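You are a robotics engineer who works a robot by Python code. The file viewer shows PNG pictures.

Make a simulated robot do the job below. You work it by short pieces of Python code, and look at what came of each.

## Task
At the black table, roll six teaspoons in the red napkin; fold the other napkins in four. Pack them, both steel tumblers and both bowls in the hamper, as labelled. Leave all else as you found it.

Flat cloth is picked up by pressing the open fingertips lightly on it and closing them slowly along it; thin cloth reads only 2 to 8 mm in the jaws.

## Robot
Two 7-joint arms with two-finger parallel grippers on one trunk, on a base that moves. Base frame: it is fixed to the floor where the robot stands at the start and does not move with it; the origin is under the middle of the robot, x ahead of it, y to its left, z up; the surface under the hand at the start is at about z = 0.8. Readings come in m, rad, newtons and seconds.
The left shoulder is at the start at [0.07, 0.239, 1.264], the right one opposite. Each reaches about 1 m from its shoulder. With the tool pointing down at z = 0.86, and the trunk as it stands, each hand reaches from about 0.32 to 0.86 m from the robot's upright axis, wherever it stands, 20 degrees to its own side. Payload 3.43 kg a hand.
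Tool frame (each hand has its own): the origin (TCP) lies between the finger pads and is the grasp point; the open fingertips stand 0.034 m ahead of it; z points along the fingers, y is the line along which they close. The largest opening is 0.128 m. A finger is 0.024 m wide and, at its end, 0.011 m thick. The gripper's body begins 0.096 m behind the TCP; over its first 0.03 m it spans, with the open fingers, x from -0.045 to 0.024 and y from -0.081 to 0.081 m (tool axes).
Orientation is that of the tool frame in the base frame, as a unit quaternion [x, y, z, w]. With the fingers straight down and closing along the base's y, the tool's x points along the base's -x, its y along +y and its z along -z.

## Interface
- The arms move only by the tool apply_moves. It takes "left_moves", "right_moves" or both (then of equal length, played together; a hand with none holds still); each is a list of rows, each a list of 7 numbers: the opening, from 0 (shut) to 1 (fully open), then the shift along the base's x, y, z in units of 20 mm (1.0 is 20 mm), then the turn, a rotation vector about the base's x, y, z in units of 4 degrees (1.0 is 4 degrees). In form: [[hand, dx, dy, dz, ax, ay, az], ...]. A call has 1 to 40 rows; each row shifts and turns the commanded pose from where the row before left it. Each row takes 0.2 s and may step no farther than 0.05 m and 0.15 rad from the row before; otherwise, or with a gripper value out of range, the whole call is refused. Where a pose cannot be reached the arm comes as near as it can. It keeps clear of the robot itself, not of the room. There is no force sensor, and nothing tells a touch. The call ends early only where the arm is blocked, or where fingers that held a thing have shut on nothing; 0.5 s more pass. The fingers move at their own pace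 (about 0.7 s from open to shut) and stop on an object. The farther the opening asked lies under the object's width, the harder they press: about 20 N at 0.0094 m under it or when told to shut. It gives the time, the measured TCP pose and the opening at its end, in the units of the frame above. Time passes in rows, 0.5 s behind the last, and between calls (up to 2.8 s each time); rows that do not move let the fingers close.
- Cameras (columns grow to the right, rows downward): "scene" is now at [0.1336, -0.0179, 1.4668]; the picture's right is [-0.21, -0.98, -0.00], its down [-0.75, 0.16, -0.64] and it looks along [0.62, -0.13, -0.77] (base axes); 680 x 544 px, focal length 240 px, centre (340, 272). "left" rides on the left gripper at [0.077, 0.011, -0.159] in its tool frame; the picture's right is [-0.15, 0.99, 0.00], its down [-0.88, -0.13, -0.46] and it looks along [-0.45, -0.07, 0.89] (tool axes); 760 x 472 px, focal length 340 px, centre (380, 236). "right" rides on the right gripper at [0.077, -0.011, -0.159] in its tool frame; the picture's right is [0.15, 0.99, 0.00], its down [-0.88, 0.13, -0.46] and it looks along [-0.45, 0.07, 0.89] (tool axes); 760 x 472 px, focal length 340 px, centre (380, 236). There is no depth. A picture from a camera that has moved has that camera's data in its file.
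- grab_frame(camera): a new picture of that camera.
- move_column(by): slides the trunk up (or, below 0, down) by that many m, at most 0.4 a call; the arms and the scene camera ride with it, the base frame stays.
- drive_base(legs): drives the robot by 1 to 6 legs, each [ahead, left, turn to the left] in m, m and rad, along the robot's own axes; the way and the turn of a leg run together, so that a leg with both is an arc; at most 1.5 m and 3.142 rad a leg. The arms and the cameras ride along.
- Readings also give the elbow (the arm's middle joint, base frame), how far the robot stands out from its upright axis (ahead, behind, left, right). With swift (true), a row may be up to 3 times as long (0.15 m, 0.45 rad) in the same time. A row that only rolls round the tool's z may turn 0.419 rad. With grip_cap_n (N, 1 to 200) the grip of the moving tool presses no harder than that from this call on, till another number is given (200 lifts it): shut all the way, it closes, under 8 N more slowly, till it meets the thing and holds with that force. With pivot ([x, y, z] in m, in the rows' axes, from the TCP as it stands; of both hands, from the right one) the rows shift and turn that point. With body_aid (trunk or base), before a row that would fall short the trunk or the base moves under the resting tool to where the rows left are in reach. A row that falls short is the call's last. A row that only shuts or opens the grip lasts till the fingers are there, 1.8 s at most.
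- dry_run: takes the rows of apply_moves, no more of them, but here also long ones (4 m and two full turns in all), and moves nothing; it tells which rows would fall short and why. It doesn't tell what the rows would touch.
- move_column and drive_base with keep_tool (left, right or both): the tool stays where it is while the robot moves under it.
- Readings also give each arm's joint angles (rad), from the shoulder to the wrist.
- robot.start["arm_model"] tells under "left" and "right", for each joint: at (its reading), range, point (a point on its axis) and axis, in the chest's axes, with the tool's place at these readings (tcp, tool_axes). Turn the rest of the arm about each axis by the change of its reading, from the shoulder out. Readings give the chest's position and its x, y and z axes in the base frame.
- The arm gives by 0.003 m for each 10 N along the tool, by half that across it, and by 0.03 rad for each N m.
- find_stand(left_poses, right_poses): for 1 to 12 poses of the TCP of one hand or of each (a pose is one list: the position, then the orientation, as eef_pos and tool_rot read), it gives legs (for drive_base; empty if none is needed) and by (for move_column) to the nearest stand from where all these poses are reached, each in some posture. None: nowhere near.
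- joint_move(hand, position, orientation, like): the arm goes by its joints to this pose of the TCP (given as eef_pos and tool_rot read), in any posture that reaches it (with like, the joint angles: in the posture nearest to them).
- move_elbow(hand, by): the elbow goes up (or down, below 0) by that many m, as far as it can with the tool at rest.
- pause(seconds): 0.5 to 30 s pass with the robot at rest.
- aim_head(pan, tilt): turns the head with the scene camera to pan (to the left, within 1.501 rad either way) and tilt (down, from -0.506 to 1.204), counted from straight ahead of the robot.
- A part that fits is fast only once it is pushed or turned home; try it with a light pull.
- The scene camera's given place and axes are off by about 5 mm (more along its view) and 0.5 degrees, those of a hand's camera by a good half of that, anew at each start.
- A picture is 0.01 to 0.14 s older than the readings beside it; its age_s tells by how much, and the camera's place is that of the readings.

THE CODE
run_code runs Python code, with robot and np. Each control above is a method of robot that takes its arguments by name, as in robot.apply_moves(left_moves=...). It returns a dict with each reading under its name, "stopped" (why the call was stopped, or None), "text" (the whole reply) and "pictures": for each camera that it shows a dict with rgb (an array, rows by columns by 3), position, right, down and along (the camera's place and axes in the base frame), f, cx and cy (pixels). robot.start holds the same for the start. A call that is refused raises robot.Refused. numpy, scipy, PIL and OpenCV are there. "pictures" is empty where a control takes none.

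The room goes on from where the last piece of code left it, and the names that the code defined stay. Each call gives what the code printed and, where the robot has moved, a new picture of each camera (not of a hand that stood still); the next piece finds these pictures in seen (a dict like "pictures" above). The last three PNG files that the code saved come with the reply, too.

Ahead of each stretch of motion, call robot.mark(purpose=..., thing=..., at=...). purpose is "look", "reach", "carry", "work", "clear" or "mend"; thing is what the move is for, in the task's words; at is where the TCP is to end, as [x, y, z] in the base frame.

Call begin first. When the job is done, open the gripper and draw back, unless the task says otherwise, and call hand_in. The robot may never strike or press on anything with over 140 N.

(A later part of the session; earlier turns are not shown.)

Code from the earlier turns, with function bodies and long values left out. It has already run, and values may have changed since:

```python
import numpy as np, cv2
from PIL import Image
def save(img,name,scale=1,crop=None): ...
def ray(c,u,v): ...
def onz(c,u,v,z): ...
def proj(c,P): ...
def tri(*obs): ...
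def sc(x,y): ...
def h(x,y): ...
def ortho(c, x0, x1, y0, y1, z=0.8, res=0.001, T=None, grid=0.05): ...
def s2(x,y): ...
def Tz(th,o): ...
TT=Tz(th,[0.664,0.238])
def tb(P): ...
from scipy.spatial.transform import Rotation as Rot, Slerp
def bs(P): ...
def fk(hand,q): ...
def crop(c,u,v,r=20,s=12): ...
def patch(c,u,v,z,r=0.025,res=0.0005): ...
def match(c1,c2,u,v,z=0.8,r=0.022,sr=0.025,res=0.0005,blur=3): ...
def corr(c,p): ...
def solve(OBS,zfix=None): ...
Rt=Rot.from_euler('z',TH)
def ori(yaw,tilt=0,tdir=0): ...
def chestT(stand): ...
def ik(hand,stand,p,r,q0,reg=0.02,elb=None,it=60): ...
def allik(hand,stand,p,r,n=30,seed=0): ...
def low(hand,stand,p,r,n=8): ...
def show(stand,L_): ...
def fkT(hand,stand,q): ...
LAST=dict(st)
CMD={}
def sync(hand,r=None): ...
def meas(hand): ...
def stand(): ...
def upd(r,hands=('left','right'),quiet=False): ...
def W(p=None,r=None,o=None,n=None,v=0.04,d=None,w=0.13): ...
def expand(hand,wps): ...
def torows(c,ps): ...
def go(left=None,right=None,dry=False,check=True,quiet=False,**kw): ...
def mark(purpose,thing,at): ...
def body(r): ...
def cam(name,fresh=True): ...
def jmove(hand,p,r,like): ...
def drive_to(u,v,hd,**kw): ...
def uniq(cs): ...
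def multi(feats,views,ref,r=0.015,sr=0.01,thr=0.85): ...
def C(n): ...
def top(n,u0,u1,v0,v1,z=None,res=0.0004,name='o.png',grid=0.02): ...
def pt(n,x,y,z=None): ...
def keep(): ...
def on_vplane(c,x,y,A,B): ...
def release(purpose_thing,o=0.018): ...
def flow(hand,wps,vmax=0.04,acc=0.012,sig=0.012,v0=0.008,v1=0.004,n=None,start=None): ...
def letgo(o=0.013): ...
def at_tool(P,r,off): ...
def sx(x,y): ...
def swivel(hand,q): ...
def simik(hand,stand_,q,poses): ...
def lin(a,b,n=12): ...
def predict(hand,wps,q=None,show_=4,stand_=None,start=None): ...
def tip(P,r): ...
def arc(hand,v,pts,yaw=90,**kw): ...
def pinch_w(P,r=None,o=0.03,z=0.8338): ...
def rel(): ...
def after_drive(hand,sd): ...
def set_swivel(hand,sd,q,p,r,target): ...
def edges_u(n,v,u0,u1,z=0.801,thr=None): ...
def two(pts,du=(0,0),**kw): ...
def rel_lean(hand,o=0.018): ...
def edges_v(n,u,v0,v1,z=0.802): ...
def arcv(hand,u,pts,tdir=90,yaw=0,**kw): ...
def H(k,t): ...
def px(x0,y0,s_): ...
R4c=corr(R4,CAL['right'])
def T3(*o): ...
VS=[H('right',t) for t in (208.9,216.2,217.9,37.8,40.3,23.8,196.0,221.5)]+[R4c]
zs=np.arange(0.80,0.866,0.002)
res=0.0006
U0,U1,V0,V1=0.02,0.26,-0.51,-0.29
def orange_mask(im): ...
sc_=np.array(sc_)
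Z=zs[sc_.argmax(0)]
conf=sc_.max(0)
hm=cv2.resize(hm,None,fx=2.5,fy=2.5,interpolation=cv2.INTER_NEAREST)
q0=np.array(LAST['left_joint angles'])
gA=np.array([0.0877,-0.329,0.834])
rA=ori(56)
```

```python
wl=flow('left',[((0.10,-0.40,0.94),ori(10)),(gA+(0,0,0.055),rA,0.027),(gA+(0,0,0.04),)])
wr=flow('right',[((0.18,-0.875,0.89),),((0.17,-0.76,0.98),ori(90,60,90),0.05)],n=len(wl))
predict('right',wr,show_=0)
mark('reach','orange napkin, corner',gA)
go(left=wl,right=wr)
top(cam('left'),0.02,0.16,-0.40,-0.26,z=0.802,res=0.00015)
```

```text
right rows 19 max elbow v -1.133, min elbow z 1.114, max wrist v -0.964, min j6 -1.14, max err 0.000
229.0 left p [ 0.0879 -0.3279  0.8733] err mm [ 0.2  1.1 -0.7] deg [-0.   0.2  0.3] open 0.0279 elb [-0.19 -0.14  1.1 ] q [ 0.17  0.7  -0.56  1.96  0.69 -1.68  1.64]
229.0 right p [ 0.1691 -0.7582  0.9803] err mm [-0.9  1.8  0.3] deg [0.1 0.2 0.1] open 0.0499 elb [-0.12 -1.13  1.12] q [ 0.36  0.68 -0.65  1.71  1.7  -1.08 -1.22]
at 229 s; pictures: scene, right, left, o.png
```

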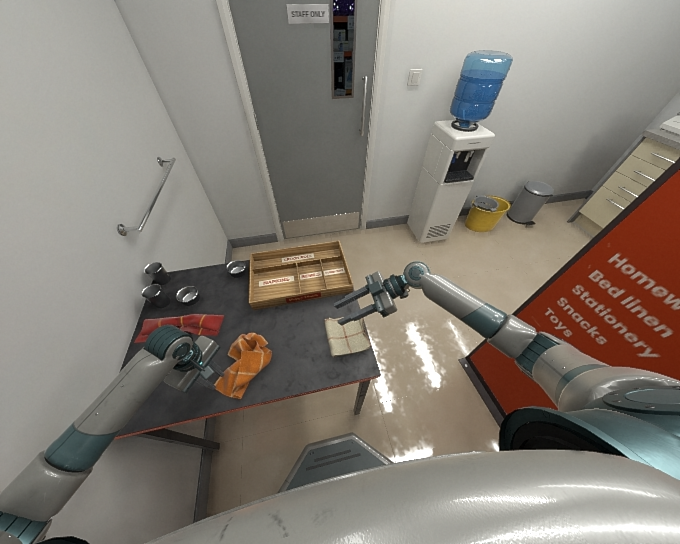

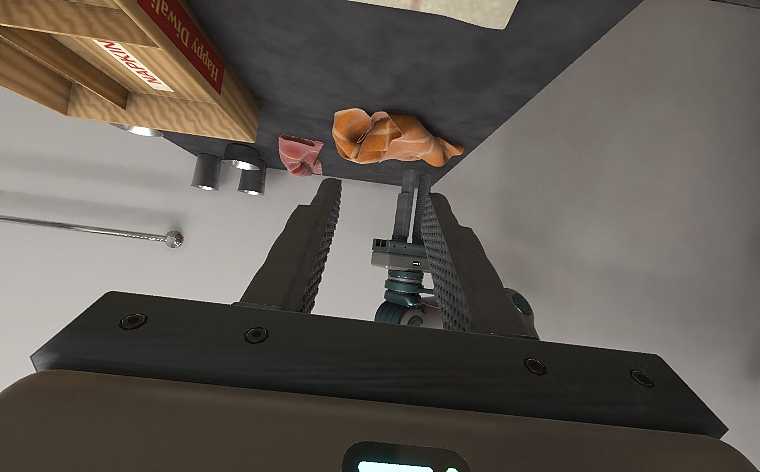

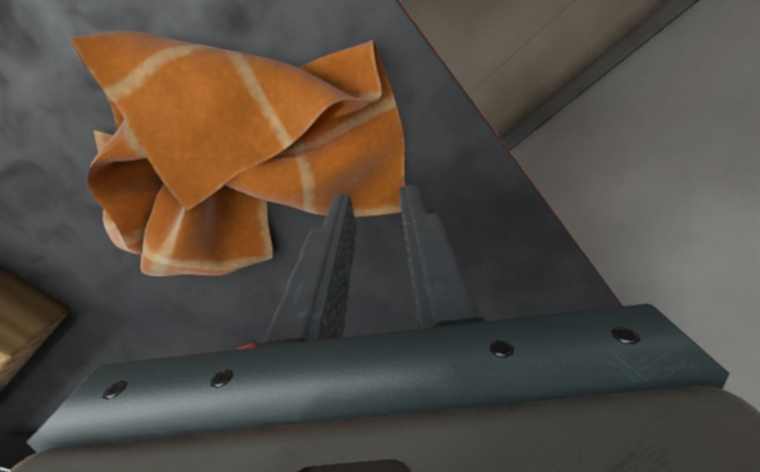

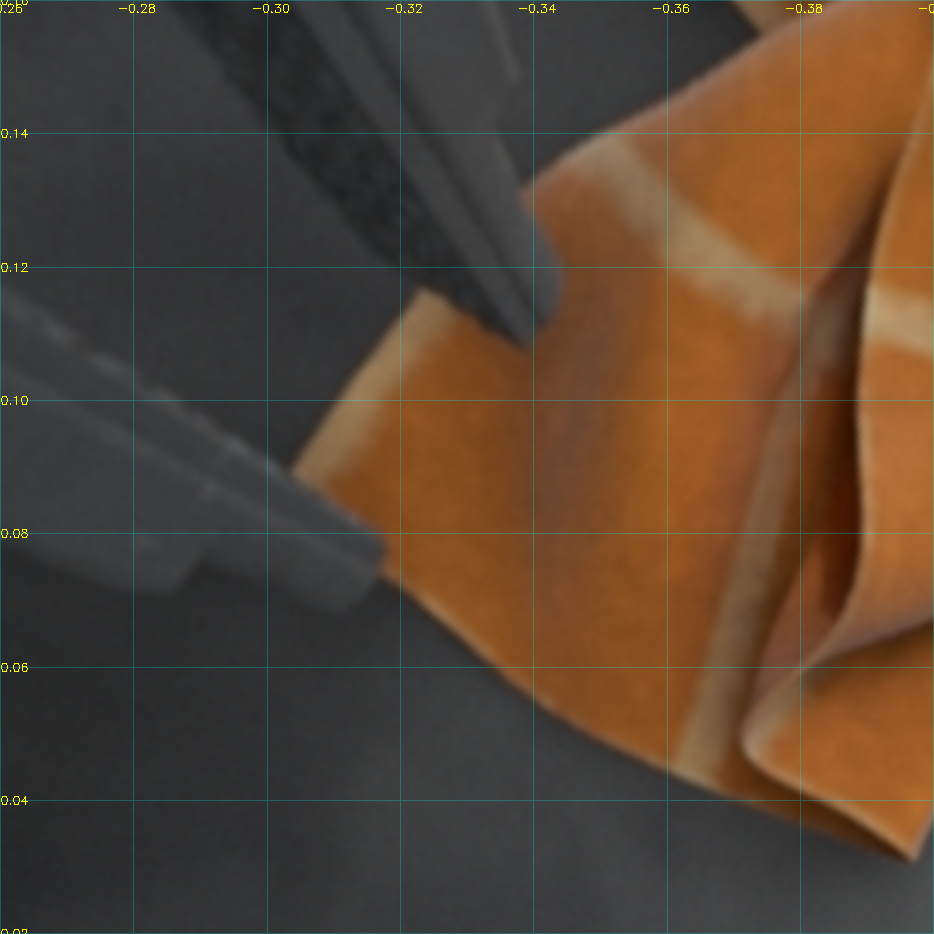

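```python
keep()
go(left=pinch_w((0.087,-0.3295),o=0.028,z=0.8335))
save(cam('left')['rgb'],'l.png',3,(230,60,560,340))
if LAST['left_opening']>0.001:
    w=flow('left',[((0.10,-0.335,0.92),ori(60,12,0)),((0.19,-0.40,1.08),ori(75,50,0)),((0.26,-0.45,1.25),ori(90,70,-10))],vmax=0.035)
    predict('left',w,show_=0)
    mark('work','orange napkin, shake it open',w[-1]['p'])
    go(left=w)
    save(cam('scene')['rgb'],'s.png',4,(160,150,400,400))
```

```text
232.2 left p [ 0.0877 -0.3287  0.8355] err mm [0.7 0.8 1.8] deg [ 0.1 -0.2  0.2] open 0.0087 elb [-0.2  -0.14  1.09] q [ 0.16  0.68 -0.59  1.87  0.65 -1.58  1.61]
left rows 17 max elbow v -0.125, min elbow z 1.064, max wrist v -0.330, min j6 -1.61, max err 0.000
236.8 left p [ 0.2595 -0.4481  1.249 ] err mm [-0.5  1.9 -1. ] deg [ 0.2 -0.1  0.2] open 0.0015 elb [-0.1  -0.25  1.07] q [ 0.38  0.38 -0.32  2.46  0.14 -1.48  2.17]
at 237 s; pictures: scene, left, l.png, s.png
```

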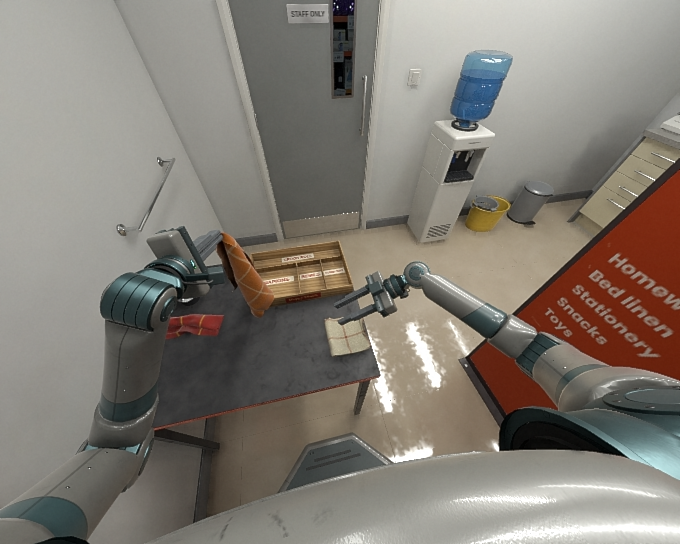

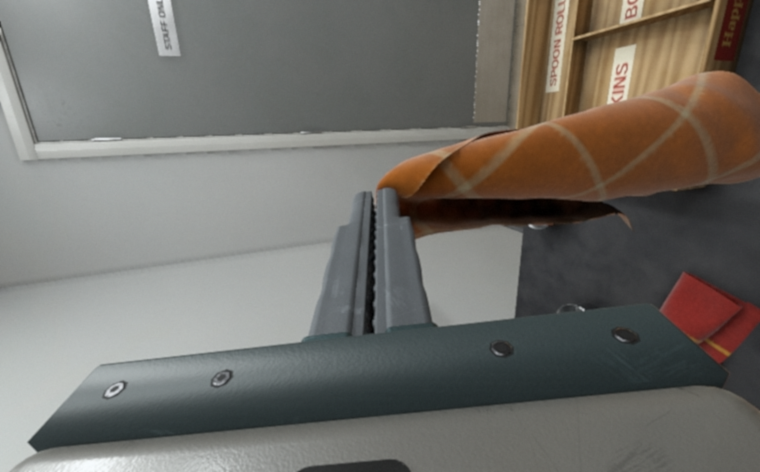

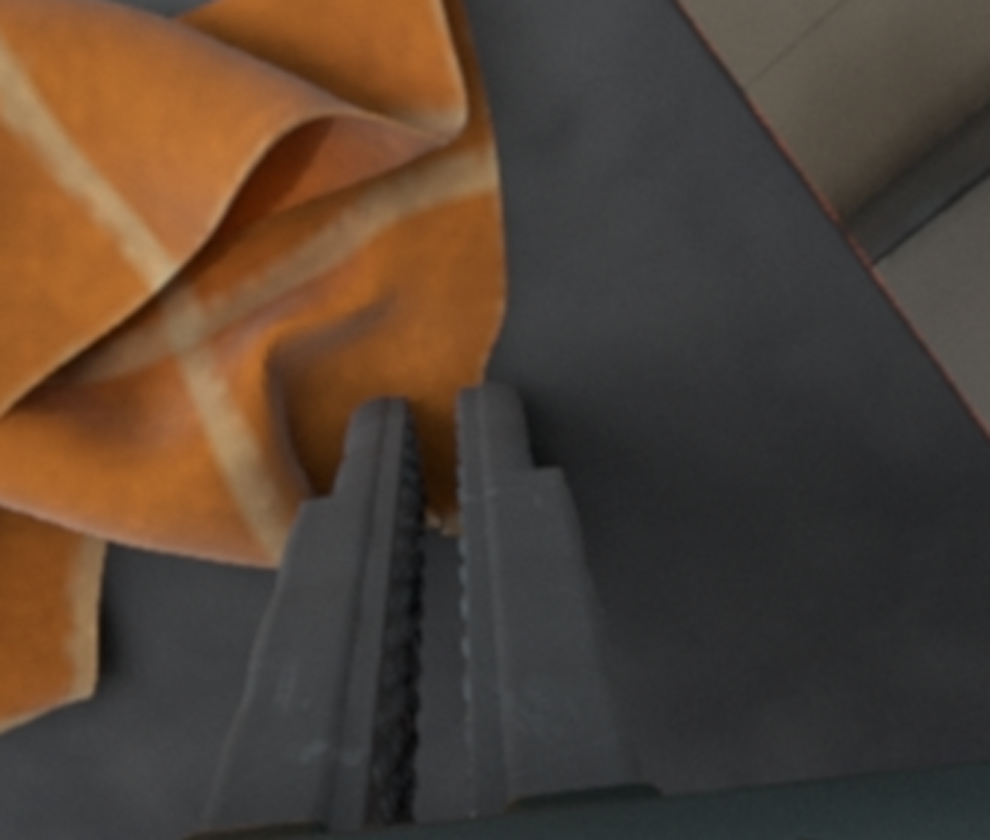

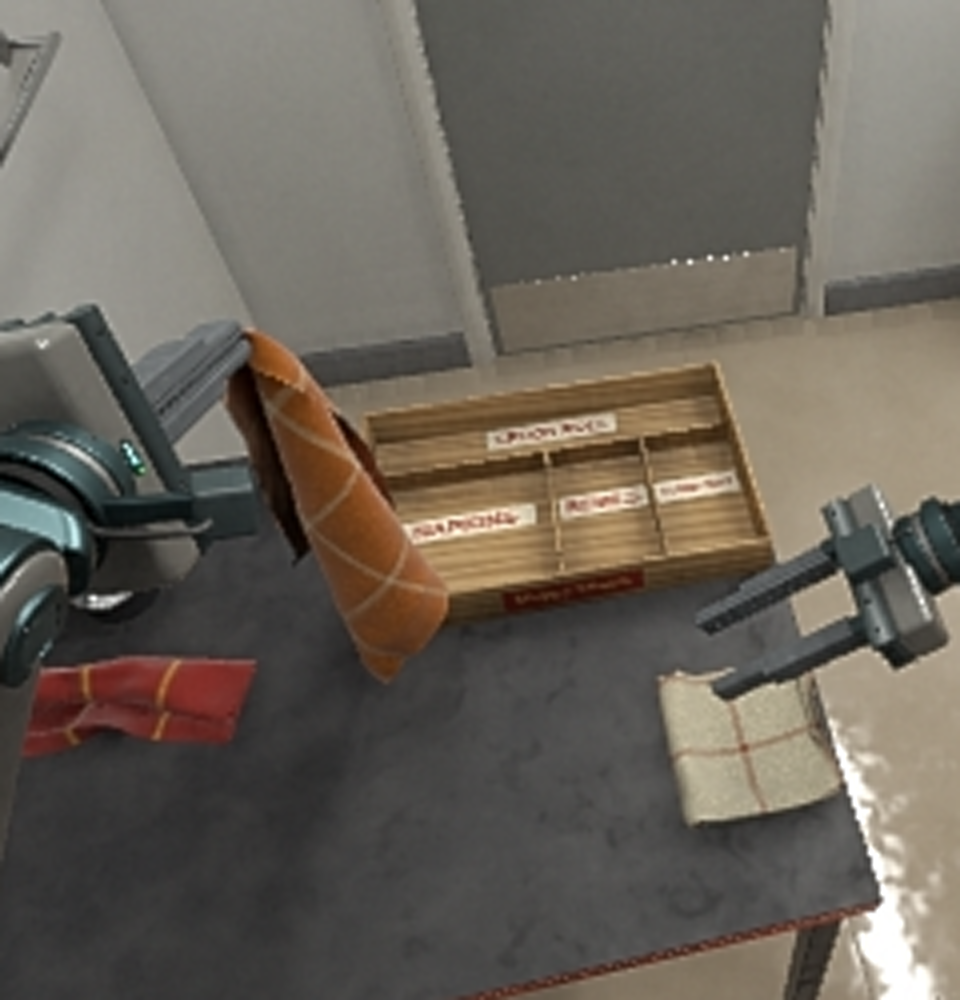

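```python
keep()
cR=cam('right');cL=C('left');cS=C('scene')
save(cR['rgb'],'r.png',3,(150,60,500,380))
save(cL['rgb'],'l.png',3,(340,40,760,280))
save(cS['rgb'],'s.png',10,(200,220,290,330))
```

```text
at 240 s; pictures: r.png, l.png, s.png
```

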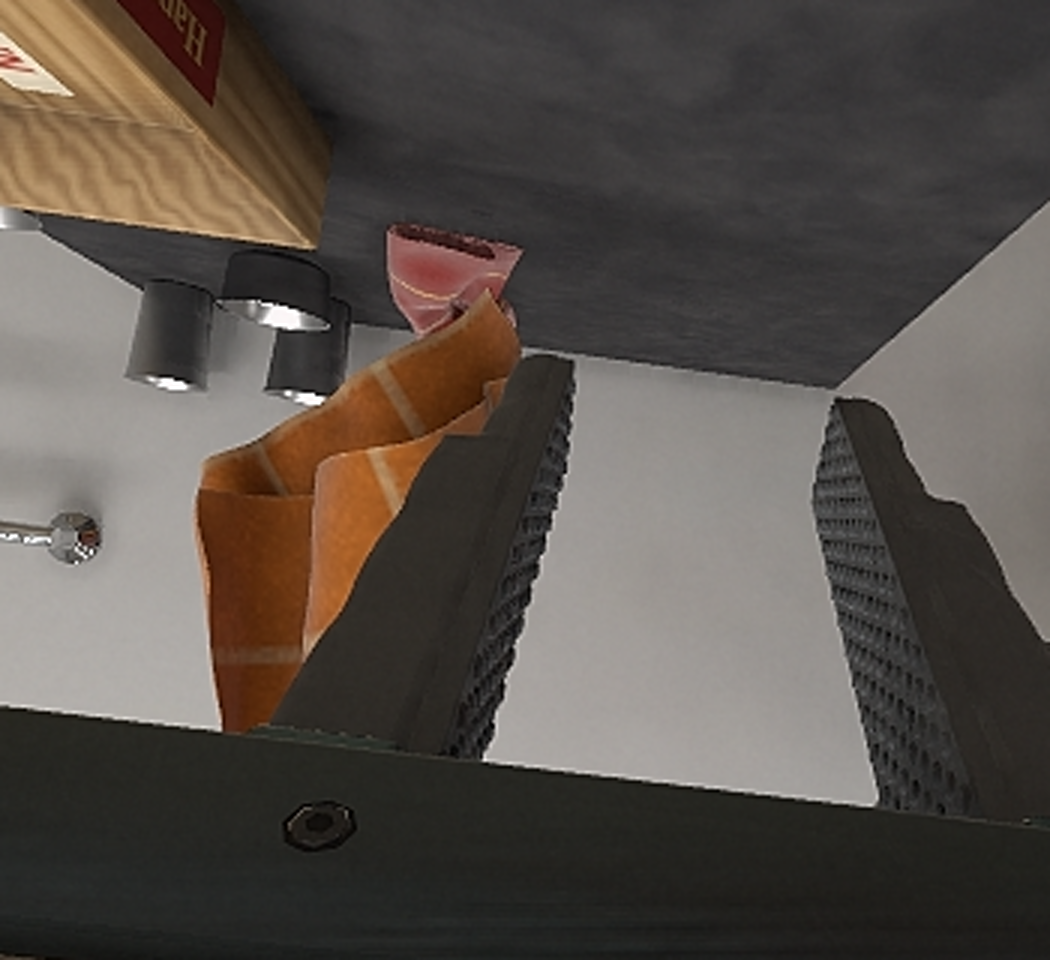

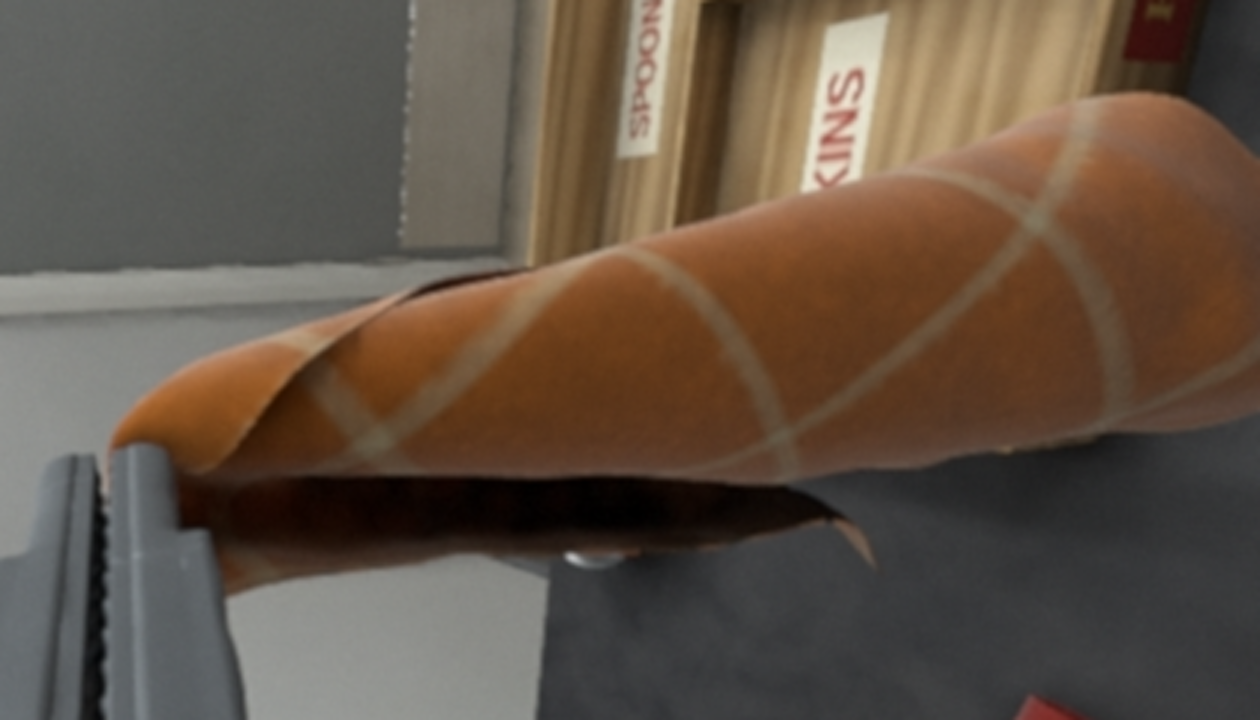

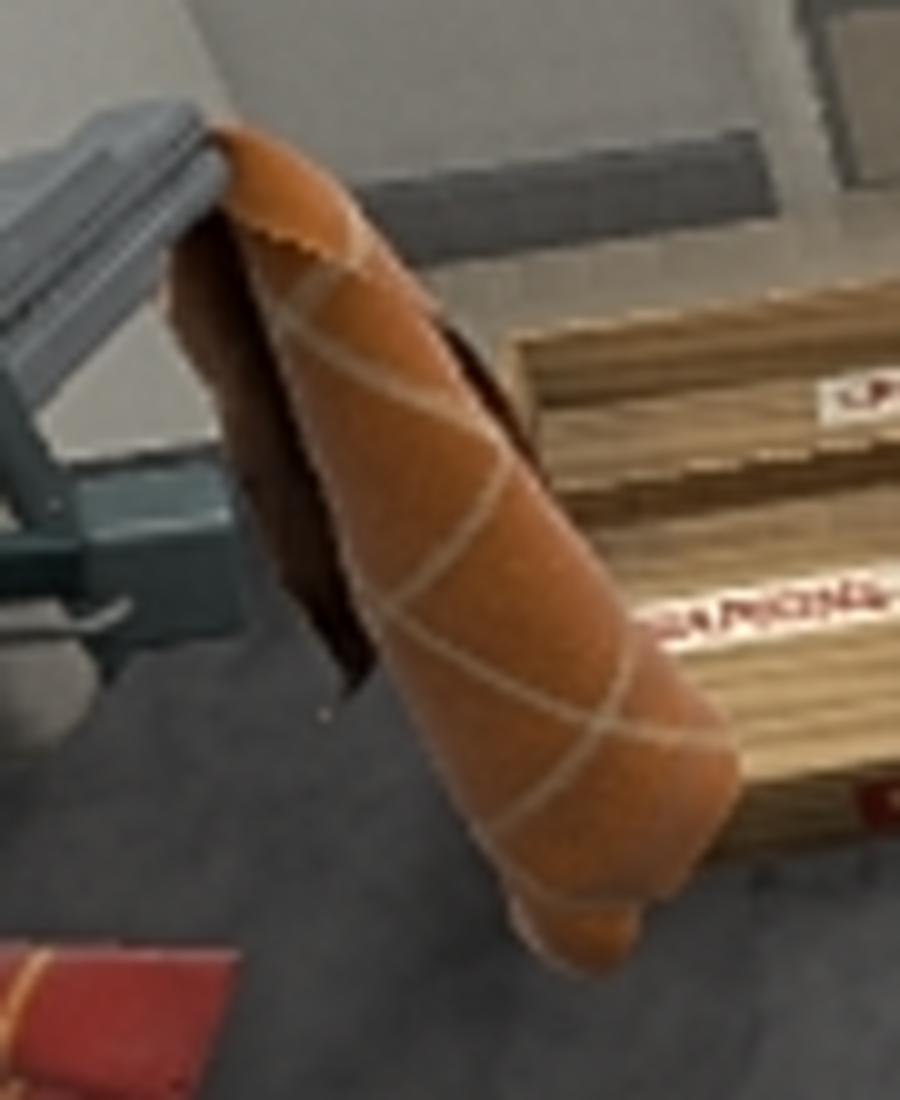

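```python
r_=px(150,60,3);l_=px(340,40,3);s_2=px(200,220,10)
def onv(c,x,y,v):
    p,d=ray(c,x,y);p=tb(p);d=Rt.inv().apply(d);return p+d*(v-p[1])/d[1]
print('tipA',meas('left')[0]+meas('left')[1].apply([0,0,0.034]))
for v in (-0.44,-0.47,-0.5): print(v,'B',onv(cR,*r_(197,490),v),'stripe',onv(cR,*r_(215,658),v),'C',onv(cR,*r_(490,290),v))
print('C',T3((cR,*r_(490,290)),(cS,*s_2(590,975))),'D',T3((cL,*l_(878,570)),(cS,*s_2(322,715))))
for dy in (-50,-70,-85):
    rr=Rot.from_euler('z',dy,degrees=True)*CMD['left']['r']
    w=flow('left',[(tip((0.22,-0.50,1.245),rr),rr)])
    predict('left',w,show_=100)
```

```text
tipA [ 0.291  -0.4535  1.2374]
-0.44 B [ 0.3838 -0.44    0.9813] stripe [ 0.3642 -0.44    1.0583] C [ 0.2615 -0.44    0.867 ]
-0.47 B [ 0.3716 -0.47    0.9821] stripe [ 0.3531 -0.47    1.0545] C [ 0.2567 -0.47    0.8747]
-0.5 B [ 0.3593 -0.5     0.983 ] stripe [ 0.3421 -0.5     1.0506] C [ 0.2519 -0.5     0.8825]
C (array([ 0.2608, -0.4671,  0.8763]), [0.0043, 0.0043]) D (array([ 0.2944, -0.4125,  1.0071]), [0.004, 0.004])
0 [ 0.257 -0.451  1.25 ] q [ 0.37  0.4  -0.31  2.46  0.21 -1.45  2.16] e0.000 elb [-0.1  -0.24  1.07] wr [ 0.04 -0.4   1.33]
9 [ 0.204 -0.472  1.257] q [ 0.39  0.82 -0.27  2.25  1.4  -0.96  1.49] e0.000 elb [-0.13 -0.09  1.17] wr [ 0.09 -0.28  1.34]
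left rows 10 max elbow v -0.093, min elbow z 1.069, max wrist v -0.280, min j6 -1.45, max err 0.000
0 [ 0.258 -0.451  1.25 ] q [ 0.37  0.4  -0.31  2.46  0.2  -1.45  2.16] e0.000 elb [-0.1  -0.24  1.07] wr [ 0.04 -0.4   1.33]
12 [ 0.214 -0.469  1.257] q [ 0.55  0.79 -0.34  1.97  1.86 -1.16  1.01] e0.000 elb [-0.09 -0.1   1.18] wr [ 0.18 -0.25  1.34]
left rows 13 max elbow v -0.092, min elbow z 1.069, max wrist v -0.250, min j6 -1.45, max err 0.000
0 [ 0.259 -0.451  1.25 ] q [ 0.37  0.4  -0.31  2.46  0.21 -1.45  2.15] e0.000 elb [-0.1  -0.24  1.07] wr [ 0.04 -0.4   1.33]
14 [ 0.223 -0.468  1.257] q [ 0.69  0.71 -0.41  1.75  2.03 -1.42  0.79] e0.000 elb [-0.04 -0.13  1.19] wr [ 0.24 -0.25  1.34]
left rows 15 max elbow v -0.095, min elbow z 1.069, max wrist v -0.245, min j6 -1.45, max err 0.000
at 240 s; pictures: none, as the robot has not moved
```

```python
r0=CMD['left']['r']
rr=Rot.from_euler('z',-78,degrees=True)*r0;rm=Rot.from_euler('z',-30,degrees=True)*r0
w=flow('left',[(tip((0.26,-0.54,1.24),rm),rm),(tip((0.20,-0.58,1.24),rr),rr)],vmax=0.03)
q1,c1=predict('left',w,show_=3)
# then the stretch: both tools leaning forward
r3=ori(90,45,0)
w2=flow('left',[(tip((0.27,-0.365,1.16),r3),r3)],start=c1)
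q2,c2=predict('left',w2,q1,start=c1,show_=3)
w3=flow('left',[(tip((0.05,-0.365,0.805),ori(90)),ori(90))],start=c2)
q3,c3=predict('left',w3,q2,start=c2,show_=3)
```

```text
0 [ 0.258 -0.456  1.25 ] q [ 0.37  0.39 -0.32  2.46  0.19 -1.45  2.16] e0.000 elb [-0.1  -0.25  1.07] wr [ 0.04 -0.41  1.33]
3 [ 0.245 -0.494  1.251] q [ 0.39  0.48 -0.32  2.43  0.5  -1.3   2.06] e0.000 elb [-0.1  -0.21  1.08] wr [ 0.05 -0.39  1.33]
6 [ 0.231 -0.523  1.252] q [ 0.43  0.59 -0.35  2.35  0.86 -1.12  1.87] e0.000 elb [-0.09 -0.17  1.11] wr [ 0.08 -0.36  1.33]
9 [ 0.218 -0.533  1.252] q [ 0.5   0.69 -0.4   2.22  1.3  -1.01  1.53] e0.000 elb [-0.08 -0.14  1.15] wr [ 0.12 -0.34  1.33]
12 [ 0.205 -0.543  1.252] q [ 0.59  0.68 -0.44  2.07  1.67 -1.1   1.18] e0.000 elb [-0.06 -0.14  1.16] wr [ 0.17 -0.33  1.33]
15 [ 0.199 -0.548  1.252] q [ 0.63  0.66 -0.46  1.98  1.8  -1.2   1.04] e0.000 elb [-0.04 -0.15  1.16] wr [ 0.19 -0.33  1.33]
left rows 16 max elbow v -0.135, min elbow z 1.068, max wrist v -0.325, min j6 -1.45, max err 0.000
0 [ 0.2   -0.543  1.25 ] q [ 0.62  0.67 -0.46  2.01  1.77 -1.18  1.08] e0.000 elb [-0.05 -0.14  1.17] wr [ 0.18 -0.32  1.33]
3 [ 0.211 -0.502  1.235] q [ 0.56  0.8  -0.45  2.16  1.48 -1.06  1.44] e0.000 elb [-0.09 -0.1   1.18] wr [ 0.13 -0.31  1.34]
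6 [ 0.223 -0.455  1.217] q [ 0.52  0.85 -0.44  2.3   1.07 -1.14  1.9 ] e0.000 elb [-0.1  -0.09  1.19] wr [ 0.09 -0.31  1.35]
9 [ 0.235 -0.407  1.2  ] q [ 0.53  0.82 -0.47  2.37  0.73 -1.42  2.24] e0.000 elb [-0.1  -0.1   1.18] wr [ 0.07 -0.34  1.35]
12 [ 0.244 -0.374  1.187] q [ 0.57  0.77 -0.53  2.37  0.54 -1.65  2.4 ] e0.000 elb [-0.08 -0.12  1.17] wr [ 0.08 -0.36  1.35]
14 [ 0.246 -0.365  1.184] q [ 0.58  0.75 -0.54  2.36  0.5  -1.71  2.43] e0.000 elb [-0.07 -0.12  1.17] wr [ 0.08 -0.36  1.35]
left rows 15 max elbow v -0.086, min elbow z 1.166, max wrist v -0.306, min j6 -1.71, max err 0.000
0 [ 0.24  -0.365  1.173] q [ 0.56  0.75 -0.55  2.36  0.5  -1.71  2.43] e0.000 elb [-0.08 -0.12  1.17] wr [ 0.08 -0.37  1.34]
3 [ 0.192 -0.365  1.09 ] q [ 0.43  0.77 -0.58  2.34  0.53 -1.71  2.46] e0.000 elb [-0.12 -0.11  1.15] wr [ 0.06 -0.37  1.29]
6 [ 0.136 -0.365  0.991] q [ 0.29  0.77 -0.64  2.26  0.56 -1.67  2.45] e0.000 elb [-0.16 -0.12  1.13] wr [ 0.06 -0.37  1.21]
9 [ 0.083 -0.365  0.897] q [ 0.2   0.75 -0.7   2.11  0.6  -1.61  2.42] e0.000 elb [-0.18 -0.12  1.11] wr [ 0.05 -0.37  1.13]
12 [ 0.053 -0.365  0.845] q [ 0.16  0.72 -0.73  2.    0.63 -1.58  2.38] e0.000 elb [-0.2  -0.13  1.1 ] wr [ 0.05 -0.37  1.08]
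13 [ 0.05  -0.365  0.839] q [ 0.16  0.72 -0.74  1.98  0.63 -1.57  2.38] e0.000 elb [-0.2  -0.14  1.1 ] wr [ 0.05 -0.37  1.07]
left rows 14 max elbow v -0.114, min elbow z 1.100, max wrist v -0.365, min j6 -1.72, max err 0.000
at 240 s; pictures: none, as the robot has not moved
```

```python
mark('work','orange napkin, bring the next corner round',tip((0.20,-0.58,1.24),rr))
r=robot.move_elbow(hand='left',by=-0.04);upd(r,('left',));print(swivel('left',LAST['left_joint angles']))
w=flow('left',[(tip((0.26,-0.54,1.24),rm),rm),(tip((0.20,-0.58,1.24),rr),rr)],vmax=0.03)
q1,c1=predict('left',w,show_=0)
w2=flow('left',[(tip((0.27,-0.365,1.16),r3),r3)],start=c1)
q2,c2=predict('left',w2,q1,start=c1,show_=0)
w3=flow('left',[(tip((0.05,-0.365,0.805),ori(90)),ori(90))],start=c2)
q3,c3=predict('left',w3,q2,start=c2,show_=0)
```

```text
242.1 left p [ 0.2599 -0.4481  1.2487] err mm [-0.1  1.9 -1.3] deg [-0.1  0.2  0.3] open 0.0015 elb [-0.12 -0.39  1.03] q [ 0.31  0.04 -0.06  2.46  0.14 -1.54  1.75]
3.0590630510452756
left rows 16 max elbow v -0.273, min elbow z 1.031, max wrist v -0.325, min j6 -1.64, max err 0.000
left rows 15 max elbow v -0.226, min elbow z 1.079, max wrist v -0.306, min j6 -1.89, max err 0.000
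left rows 14 max elbow v -0.234, min elbow z 1.029, max wrist v -0.365, min j6 -1.91, max err 0.000
at 242 s; pictures: scene
```

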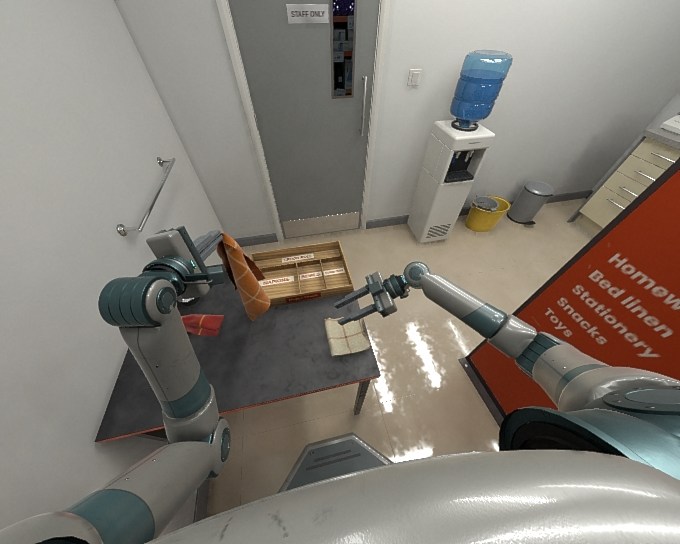

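```python
w=flow('left',[(tip((0.26,-0.515,1.24),rm),rm),(tip((0.19,-0.545,1.24),rr),rr)],vmax=0.028)
predict('left',w,show_=0)
go(left=w)
robot.pause(seconds=1.0)
cR=cam('right');cL=cam('left');cS=cam('scene')
save(cR['rgb'],'r.png',3,(200,60,550,380))
save(cL['rgb'],'l.png',3,(340,40,760,340))
save(cS['rgb'],'s.png',8,(230,230,350,360))
```

```text
left rows 17 max elbow v -0.250, min elbow z 1.031, max wrist v -0.291, min j6 -1.67, max err 0.000
247.3 left p [ 0.1886 -0.5106  1.2513] err mm [-0.3  2.4 -0.3] deg [0.  0.4 0.1] open 0.0015 elb [-0.06 -0.25  1.09] q [ 0.5   0.35  0.    1.99  1.66 -1.69  1.08]
at 249 s; pictures: scene, left, r.png, l.png, s.png
```

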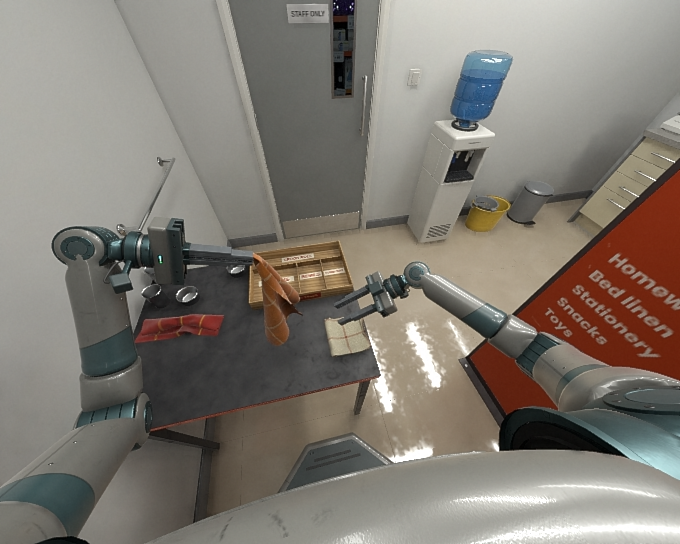

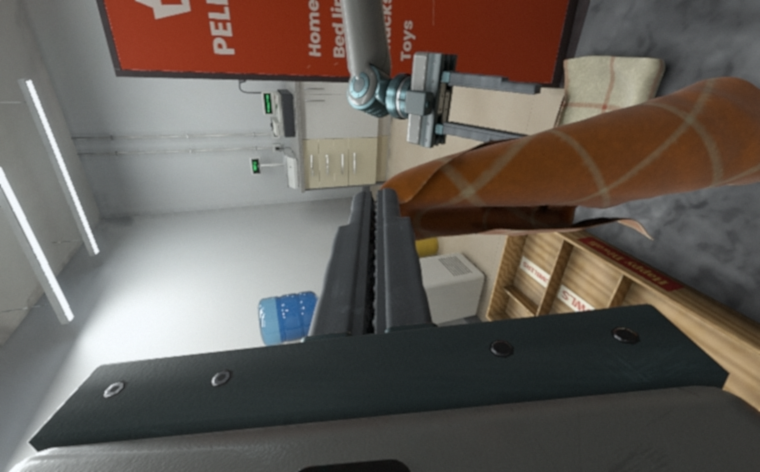

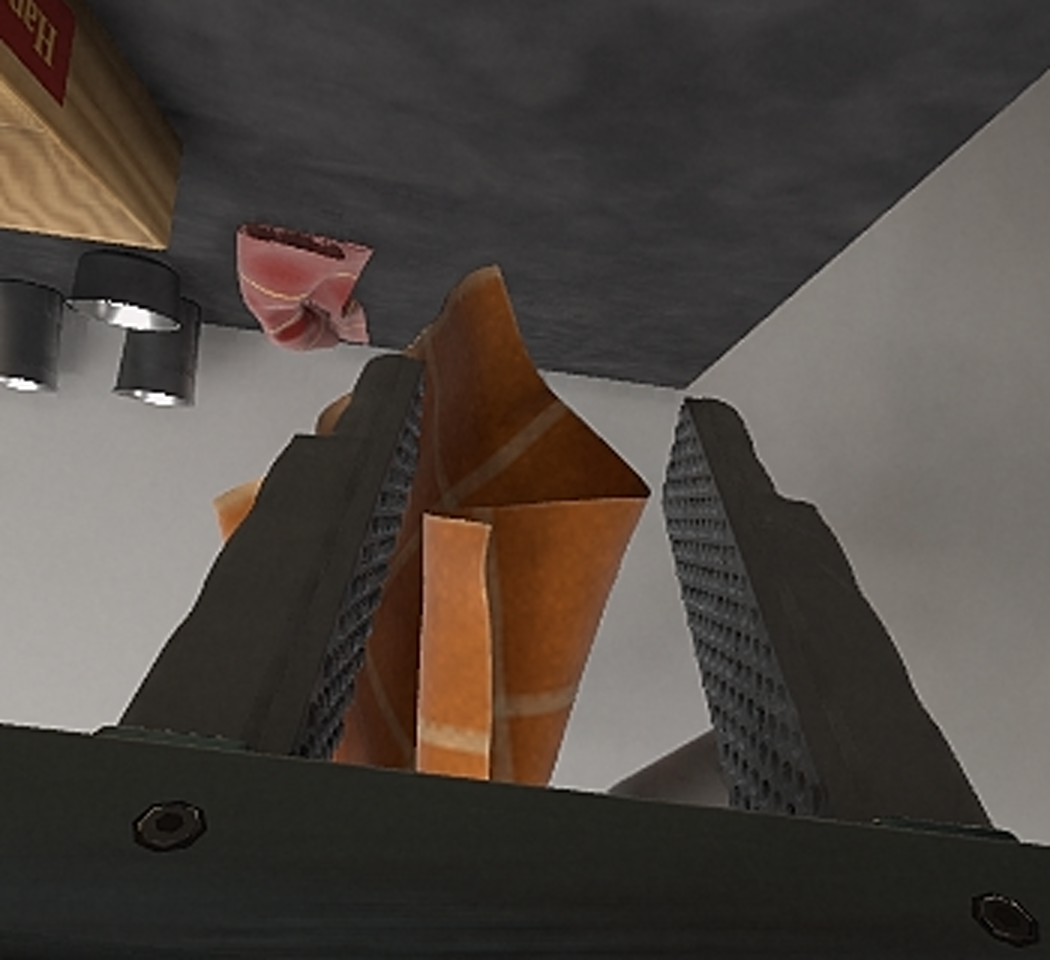

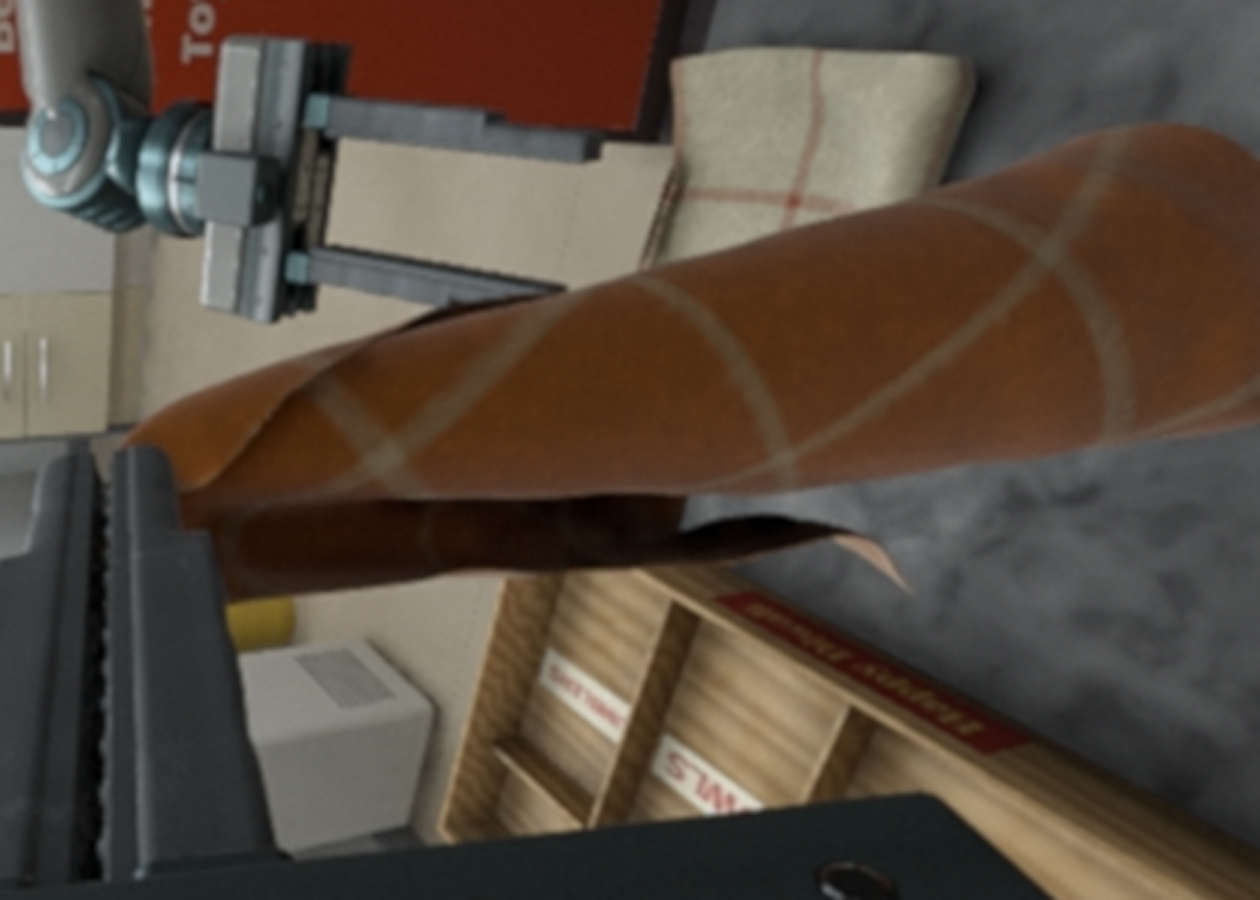

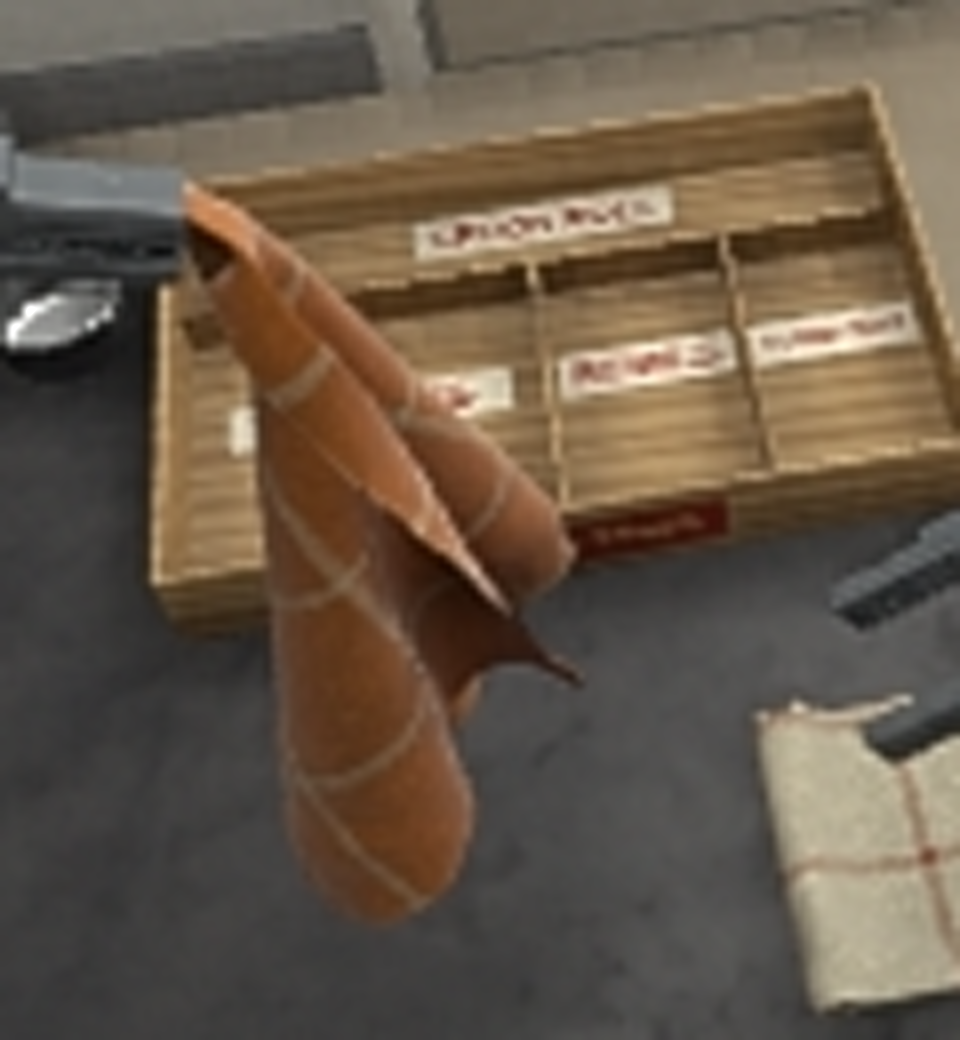

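```python
keep()
r_=px(200,60,3);s_2=px(230,230,8)
Bc,e=T3((cR,*r_(424,513)),(cS,*s_2(582,683)));print('B',Bc,e)
for sp in ((535,655),(500,660),(470,680)): print('fold',T3((cR,*r_(491,523)),(cS,*s_2(*sp))))
print('stripe',T3((cR,*r_(419,735)),(cS,*s_2(465,590))),T3((cR,*r_(419,735)),(cS,*s_2(430,530))))
print('far fold',T3((cR,*r_(322,410)),(cS,*s_2(575,550))),'near fold',T3((cR,*r_(650,492)),(cS,*s_2(400,920))))
print(meas('right')[0],tb(cR['position']))
```

```text
B [ 0.1918 -0.624   0.975 ] [0.007, 0.007]
fold (array([ 0.1845, -0.6088,  0.9829]), [0.0088, 0.0088])
fold (array([ 0.1847, -0.5955,  0.9825]), [0.0093, 0.0093])
fold (array([ 0.1825, -0.5832,  0.9805]), [0.0068, 0.0068])
stripe (array([ 0.189 , -0.5915,  1.0486]), [0.0029, 0.0029]) (array([ 0.1983, -0.5815,  1.0567]), [0.0081, 0.0081])
far fold (array([ 0.2421, -0.6268,  0.9589]), [0.0122, 0.0122]) near fold (array([ 0.1144, -0.5464,  0.9539]), [0.0028, 0.0028])
[ 0.1694 -0.759   0.9804] [ 0.182  -0.935   0.9949]
at 249 s; pictures: none, as the robot has not moved
```

```python
cR1=cR
rB=ori(90,70,90);zB=rB.apply([0,0,1]);tB=np.array([0.189,-0.596,0.991])
mark('reach','orange napkin, second corner',tip(tB,rB))
go(right=flow('right',[(tip(tB-0.05*zB,rB),rB,0.044)],vmax=0.025))
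cR=cam('right');cS=cam('scene')
save(cR['rgb'],'r.png',3,(200,60,550,380))
save(cS['rgb'],'s.png',8,(230,230,350,360))
```

```text
251.4 right p [ 0.1879 -0.6734  1.02  ] err mm [-1.1  1.5  0.3] deg [-0.1  0.  -0.1] open 0.0437 elb [-0.1  -1.08  1.09] q [ 0.4   0.53 -0.65  1.69  1.73 -1.03 -1.2 ]
at 252 s; pictures: scene, right, r.png, s.png
```

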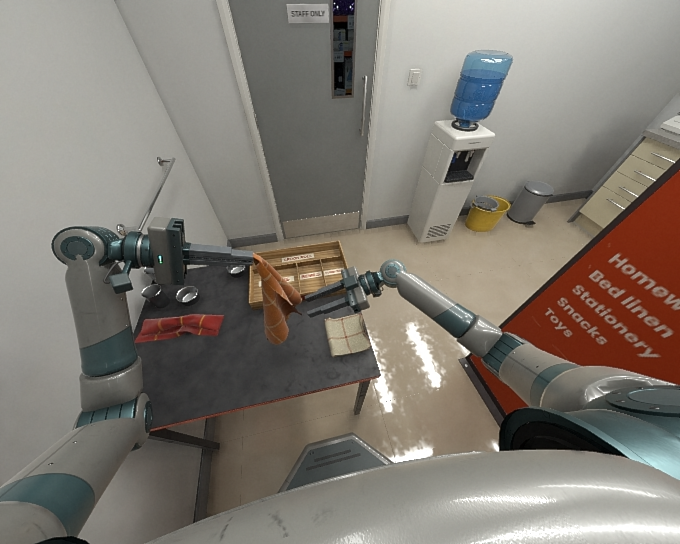

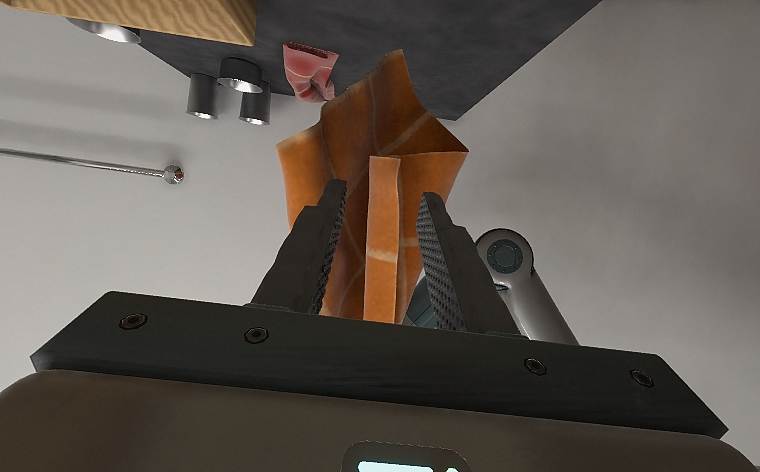

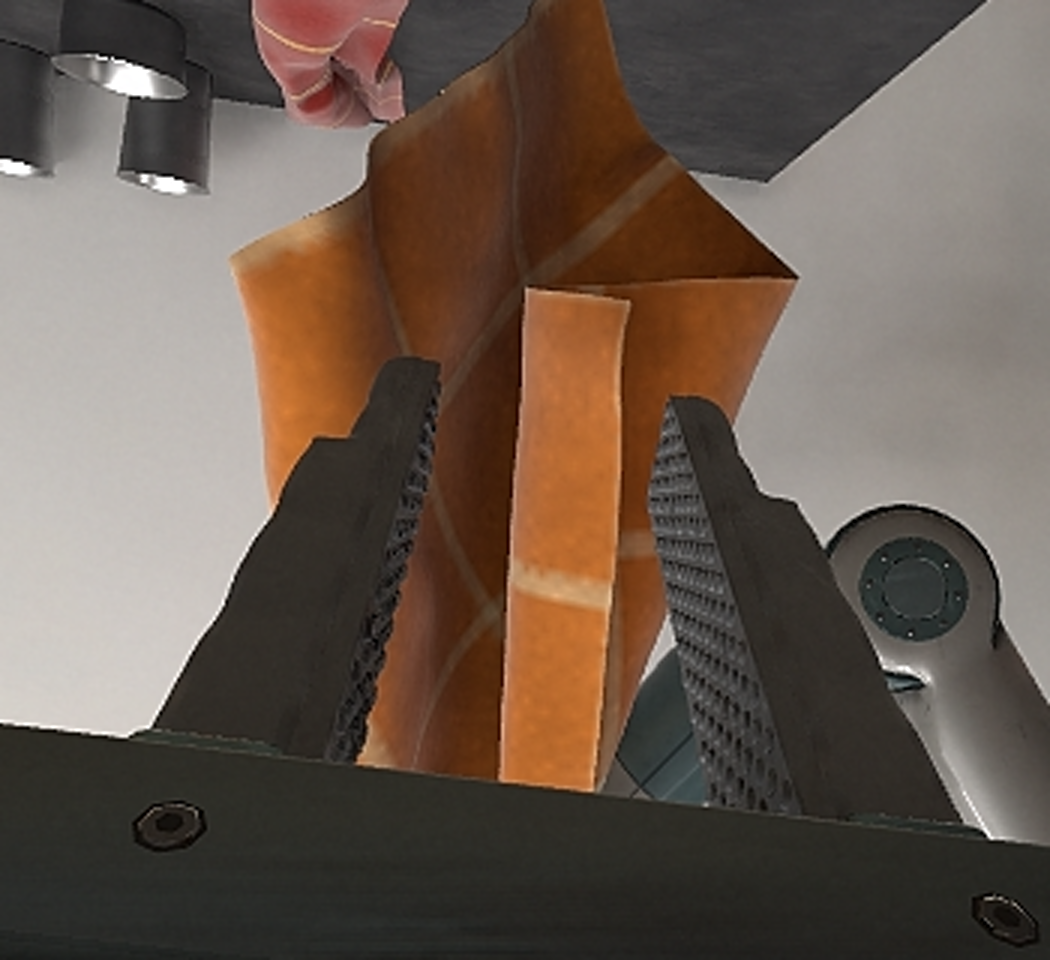

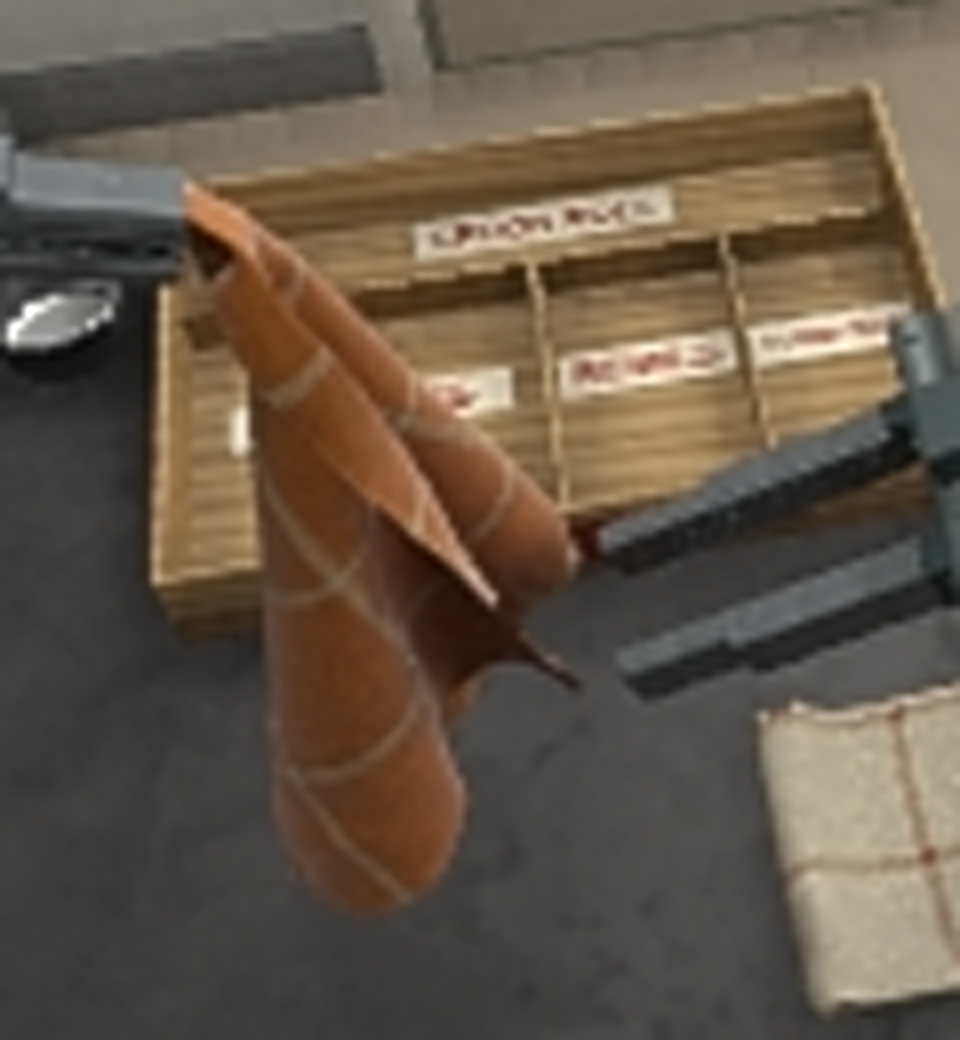

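```python
keep()
print('left end',T3((cR1,*r_(424,513)),(cR,*r_(526,288))),T3((cR,*r_(526,288)),(cS,*s_2(495,605))))
print('right end',T3((cR1,*r_(491,523)),(cR,*r_(630,300))),T3((cR,*r_(630,300)),(cS,*s_2(495,605))))
print('stripe L',T3((cR1,*r_(419,735)),(cR,*r_(512,578))),'R',T3((cR1,*r_(489,743)),(cR,*r_(610,597))),T3((cR,*r_(610,597)),(cS,*s_2(412,528))))
print('C',T3((cR1,*r_(497,265)),(cR,402,49)),T3((cR,402,49),(cS,*s_2(580,685))))
print('far fold',T3((cR1,*r_(215,497)),(cR,*r_(231,262))),T3((cR,*r_(231,262)),(cS,*s_2(578,555))))
print('near fold',T3((cR1,*r_(650,492)),(cR,*r_(797,278))))
save(cR['rgb'],'r.png',8,(340,130,440,270))
```

```text
left end (array([ 0.197 , -0.6278,  0.9795]), [0.0009, 0.0009]) (array([ 0.206 , -0.5961,  0.9835]), [0.0121, 0.0121])
right end (array([ 0.1772, -0.6505,  0.9812]), [0.001, 0.001]) (array([ 0.1897, -0.5999,  0.9893]), [0.0227, 0.0227])
stripe L (array([ 0.1906, -0.6178,  1.0452]), [0.0009, 0.0009]) R (array([ 0.1698, -0.6349,  1.043 ]), [0.0003, 0.0003]) (array([ 0.1787, -0.5783,  1.065 ]), [0.0208, 0.0208])
C (array([ 0.1853, -0.5226,  0.8699]), [0.0019, 0.0019]) (array([ 0.2001, -0.6237,  0.9206]), [0.0137, 0.0137])
far fold (array([ 0.2674, -0.5943,  0.9807]), [0.0002, 0.0002]) (array([ 0.2504, -0.63  ,  0.9794]), [0.0086, 0.0086])
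near fold (array([ 0.1158, -0.5413,  0.9554]), [0.0008, 0.0008])
at 252 s; pictures: r.png
```

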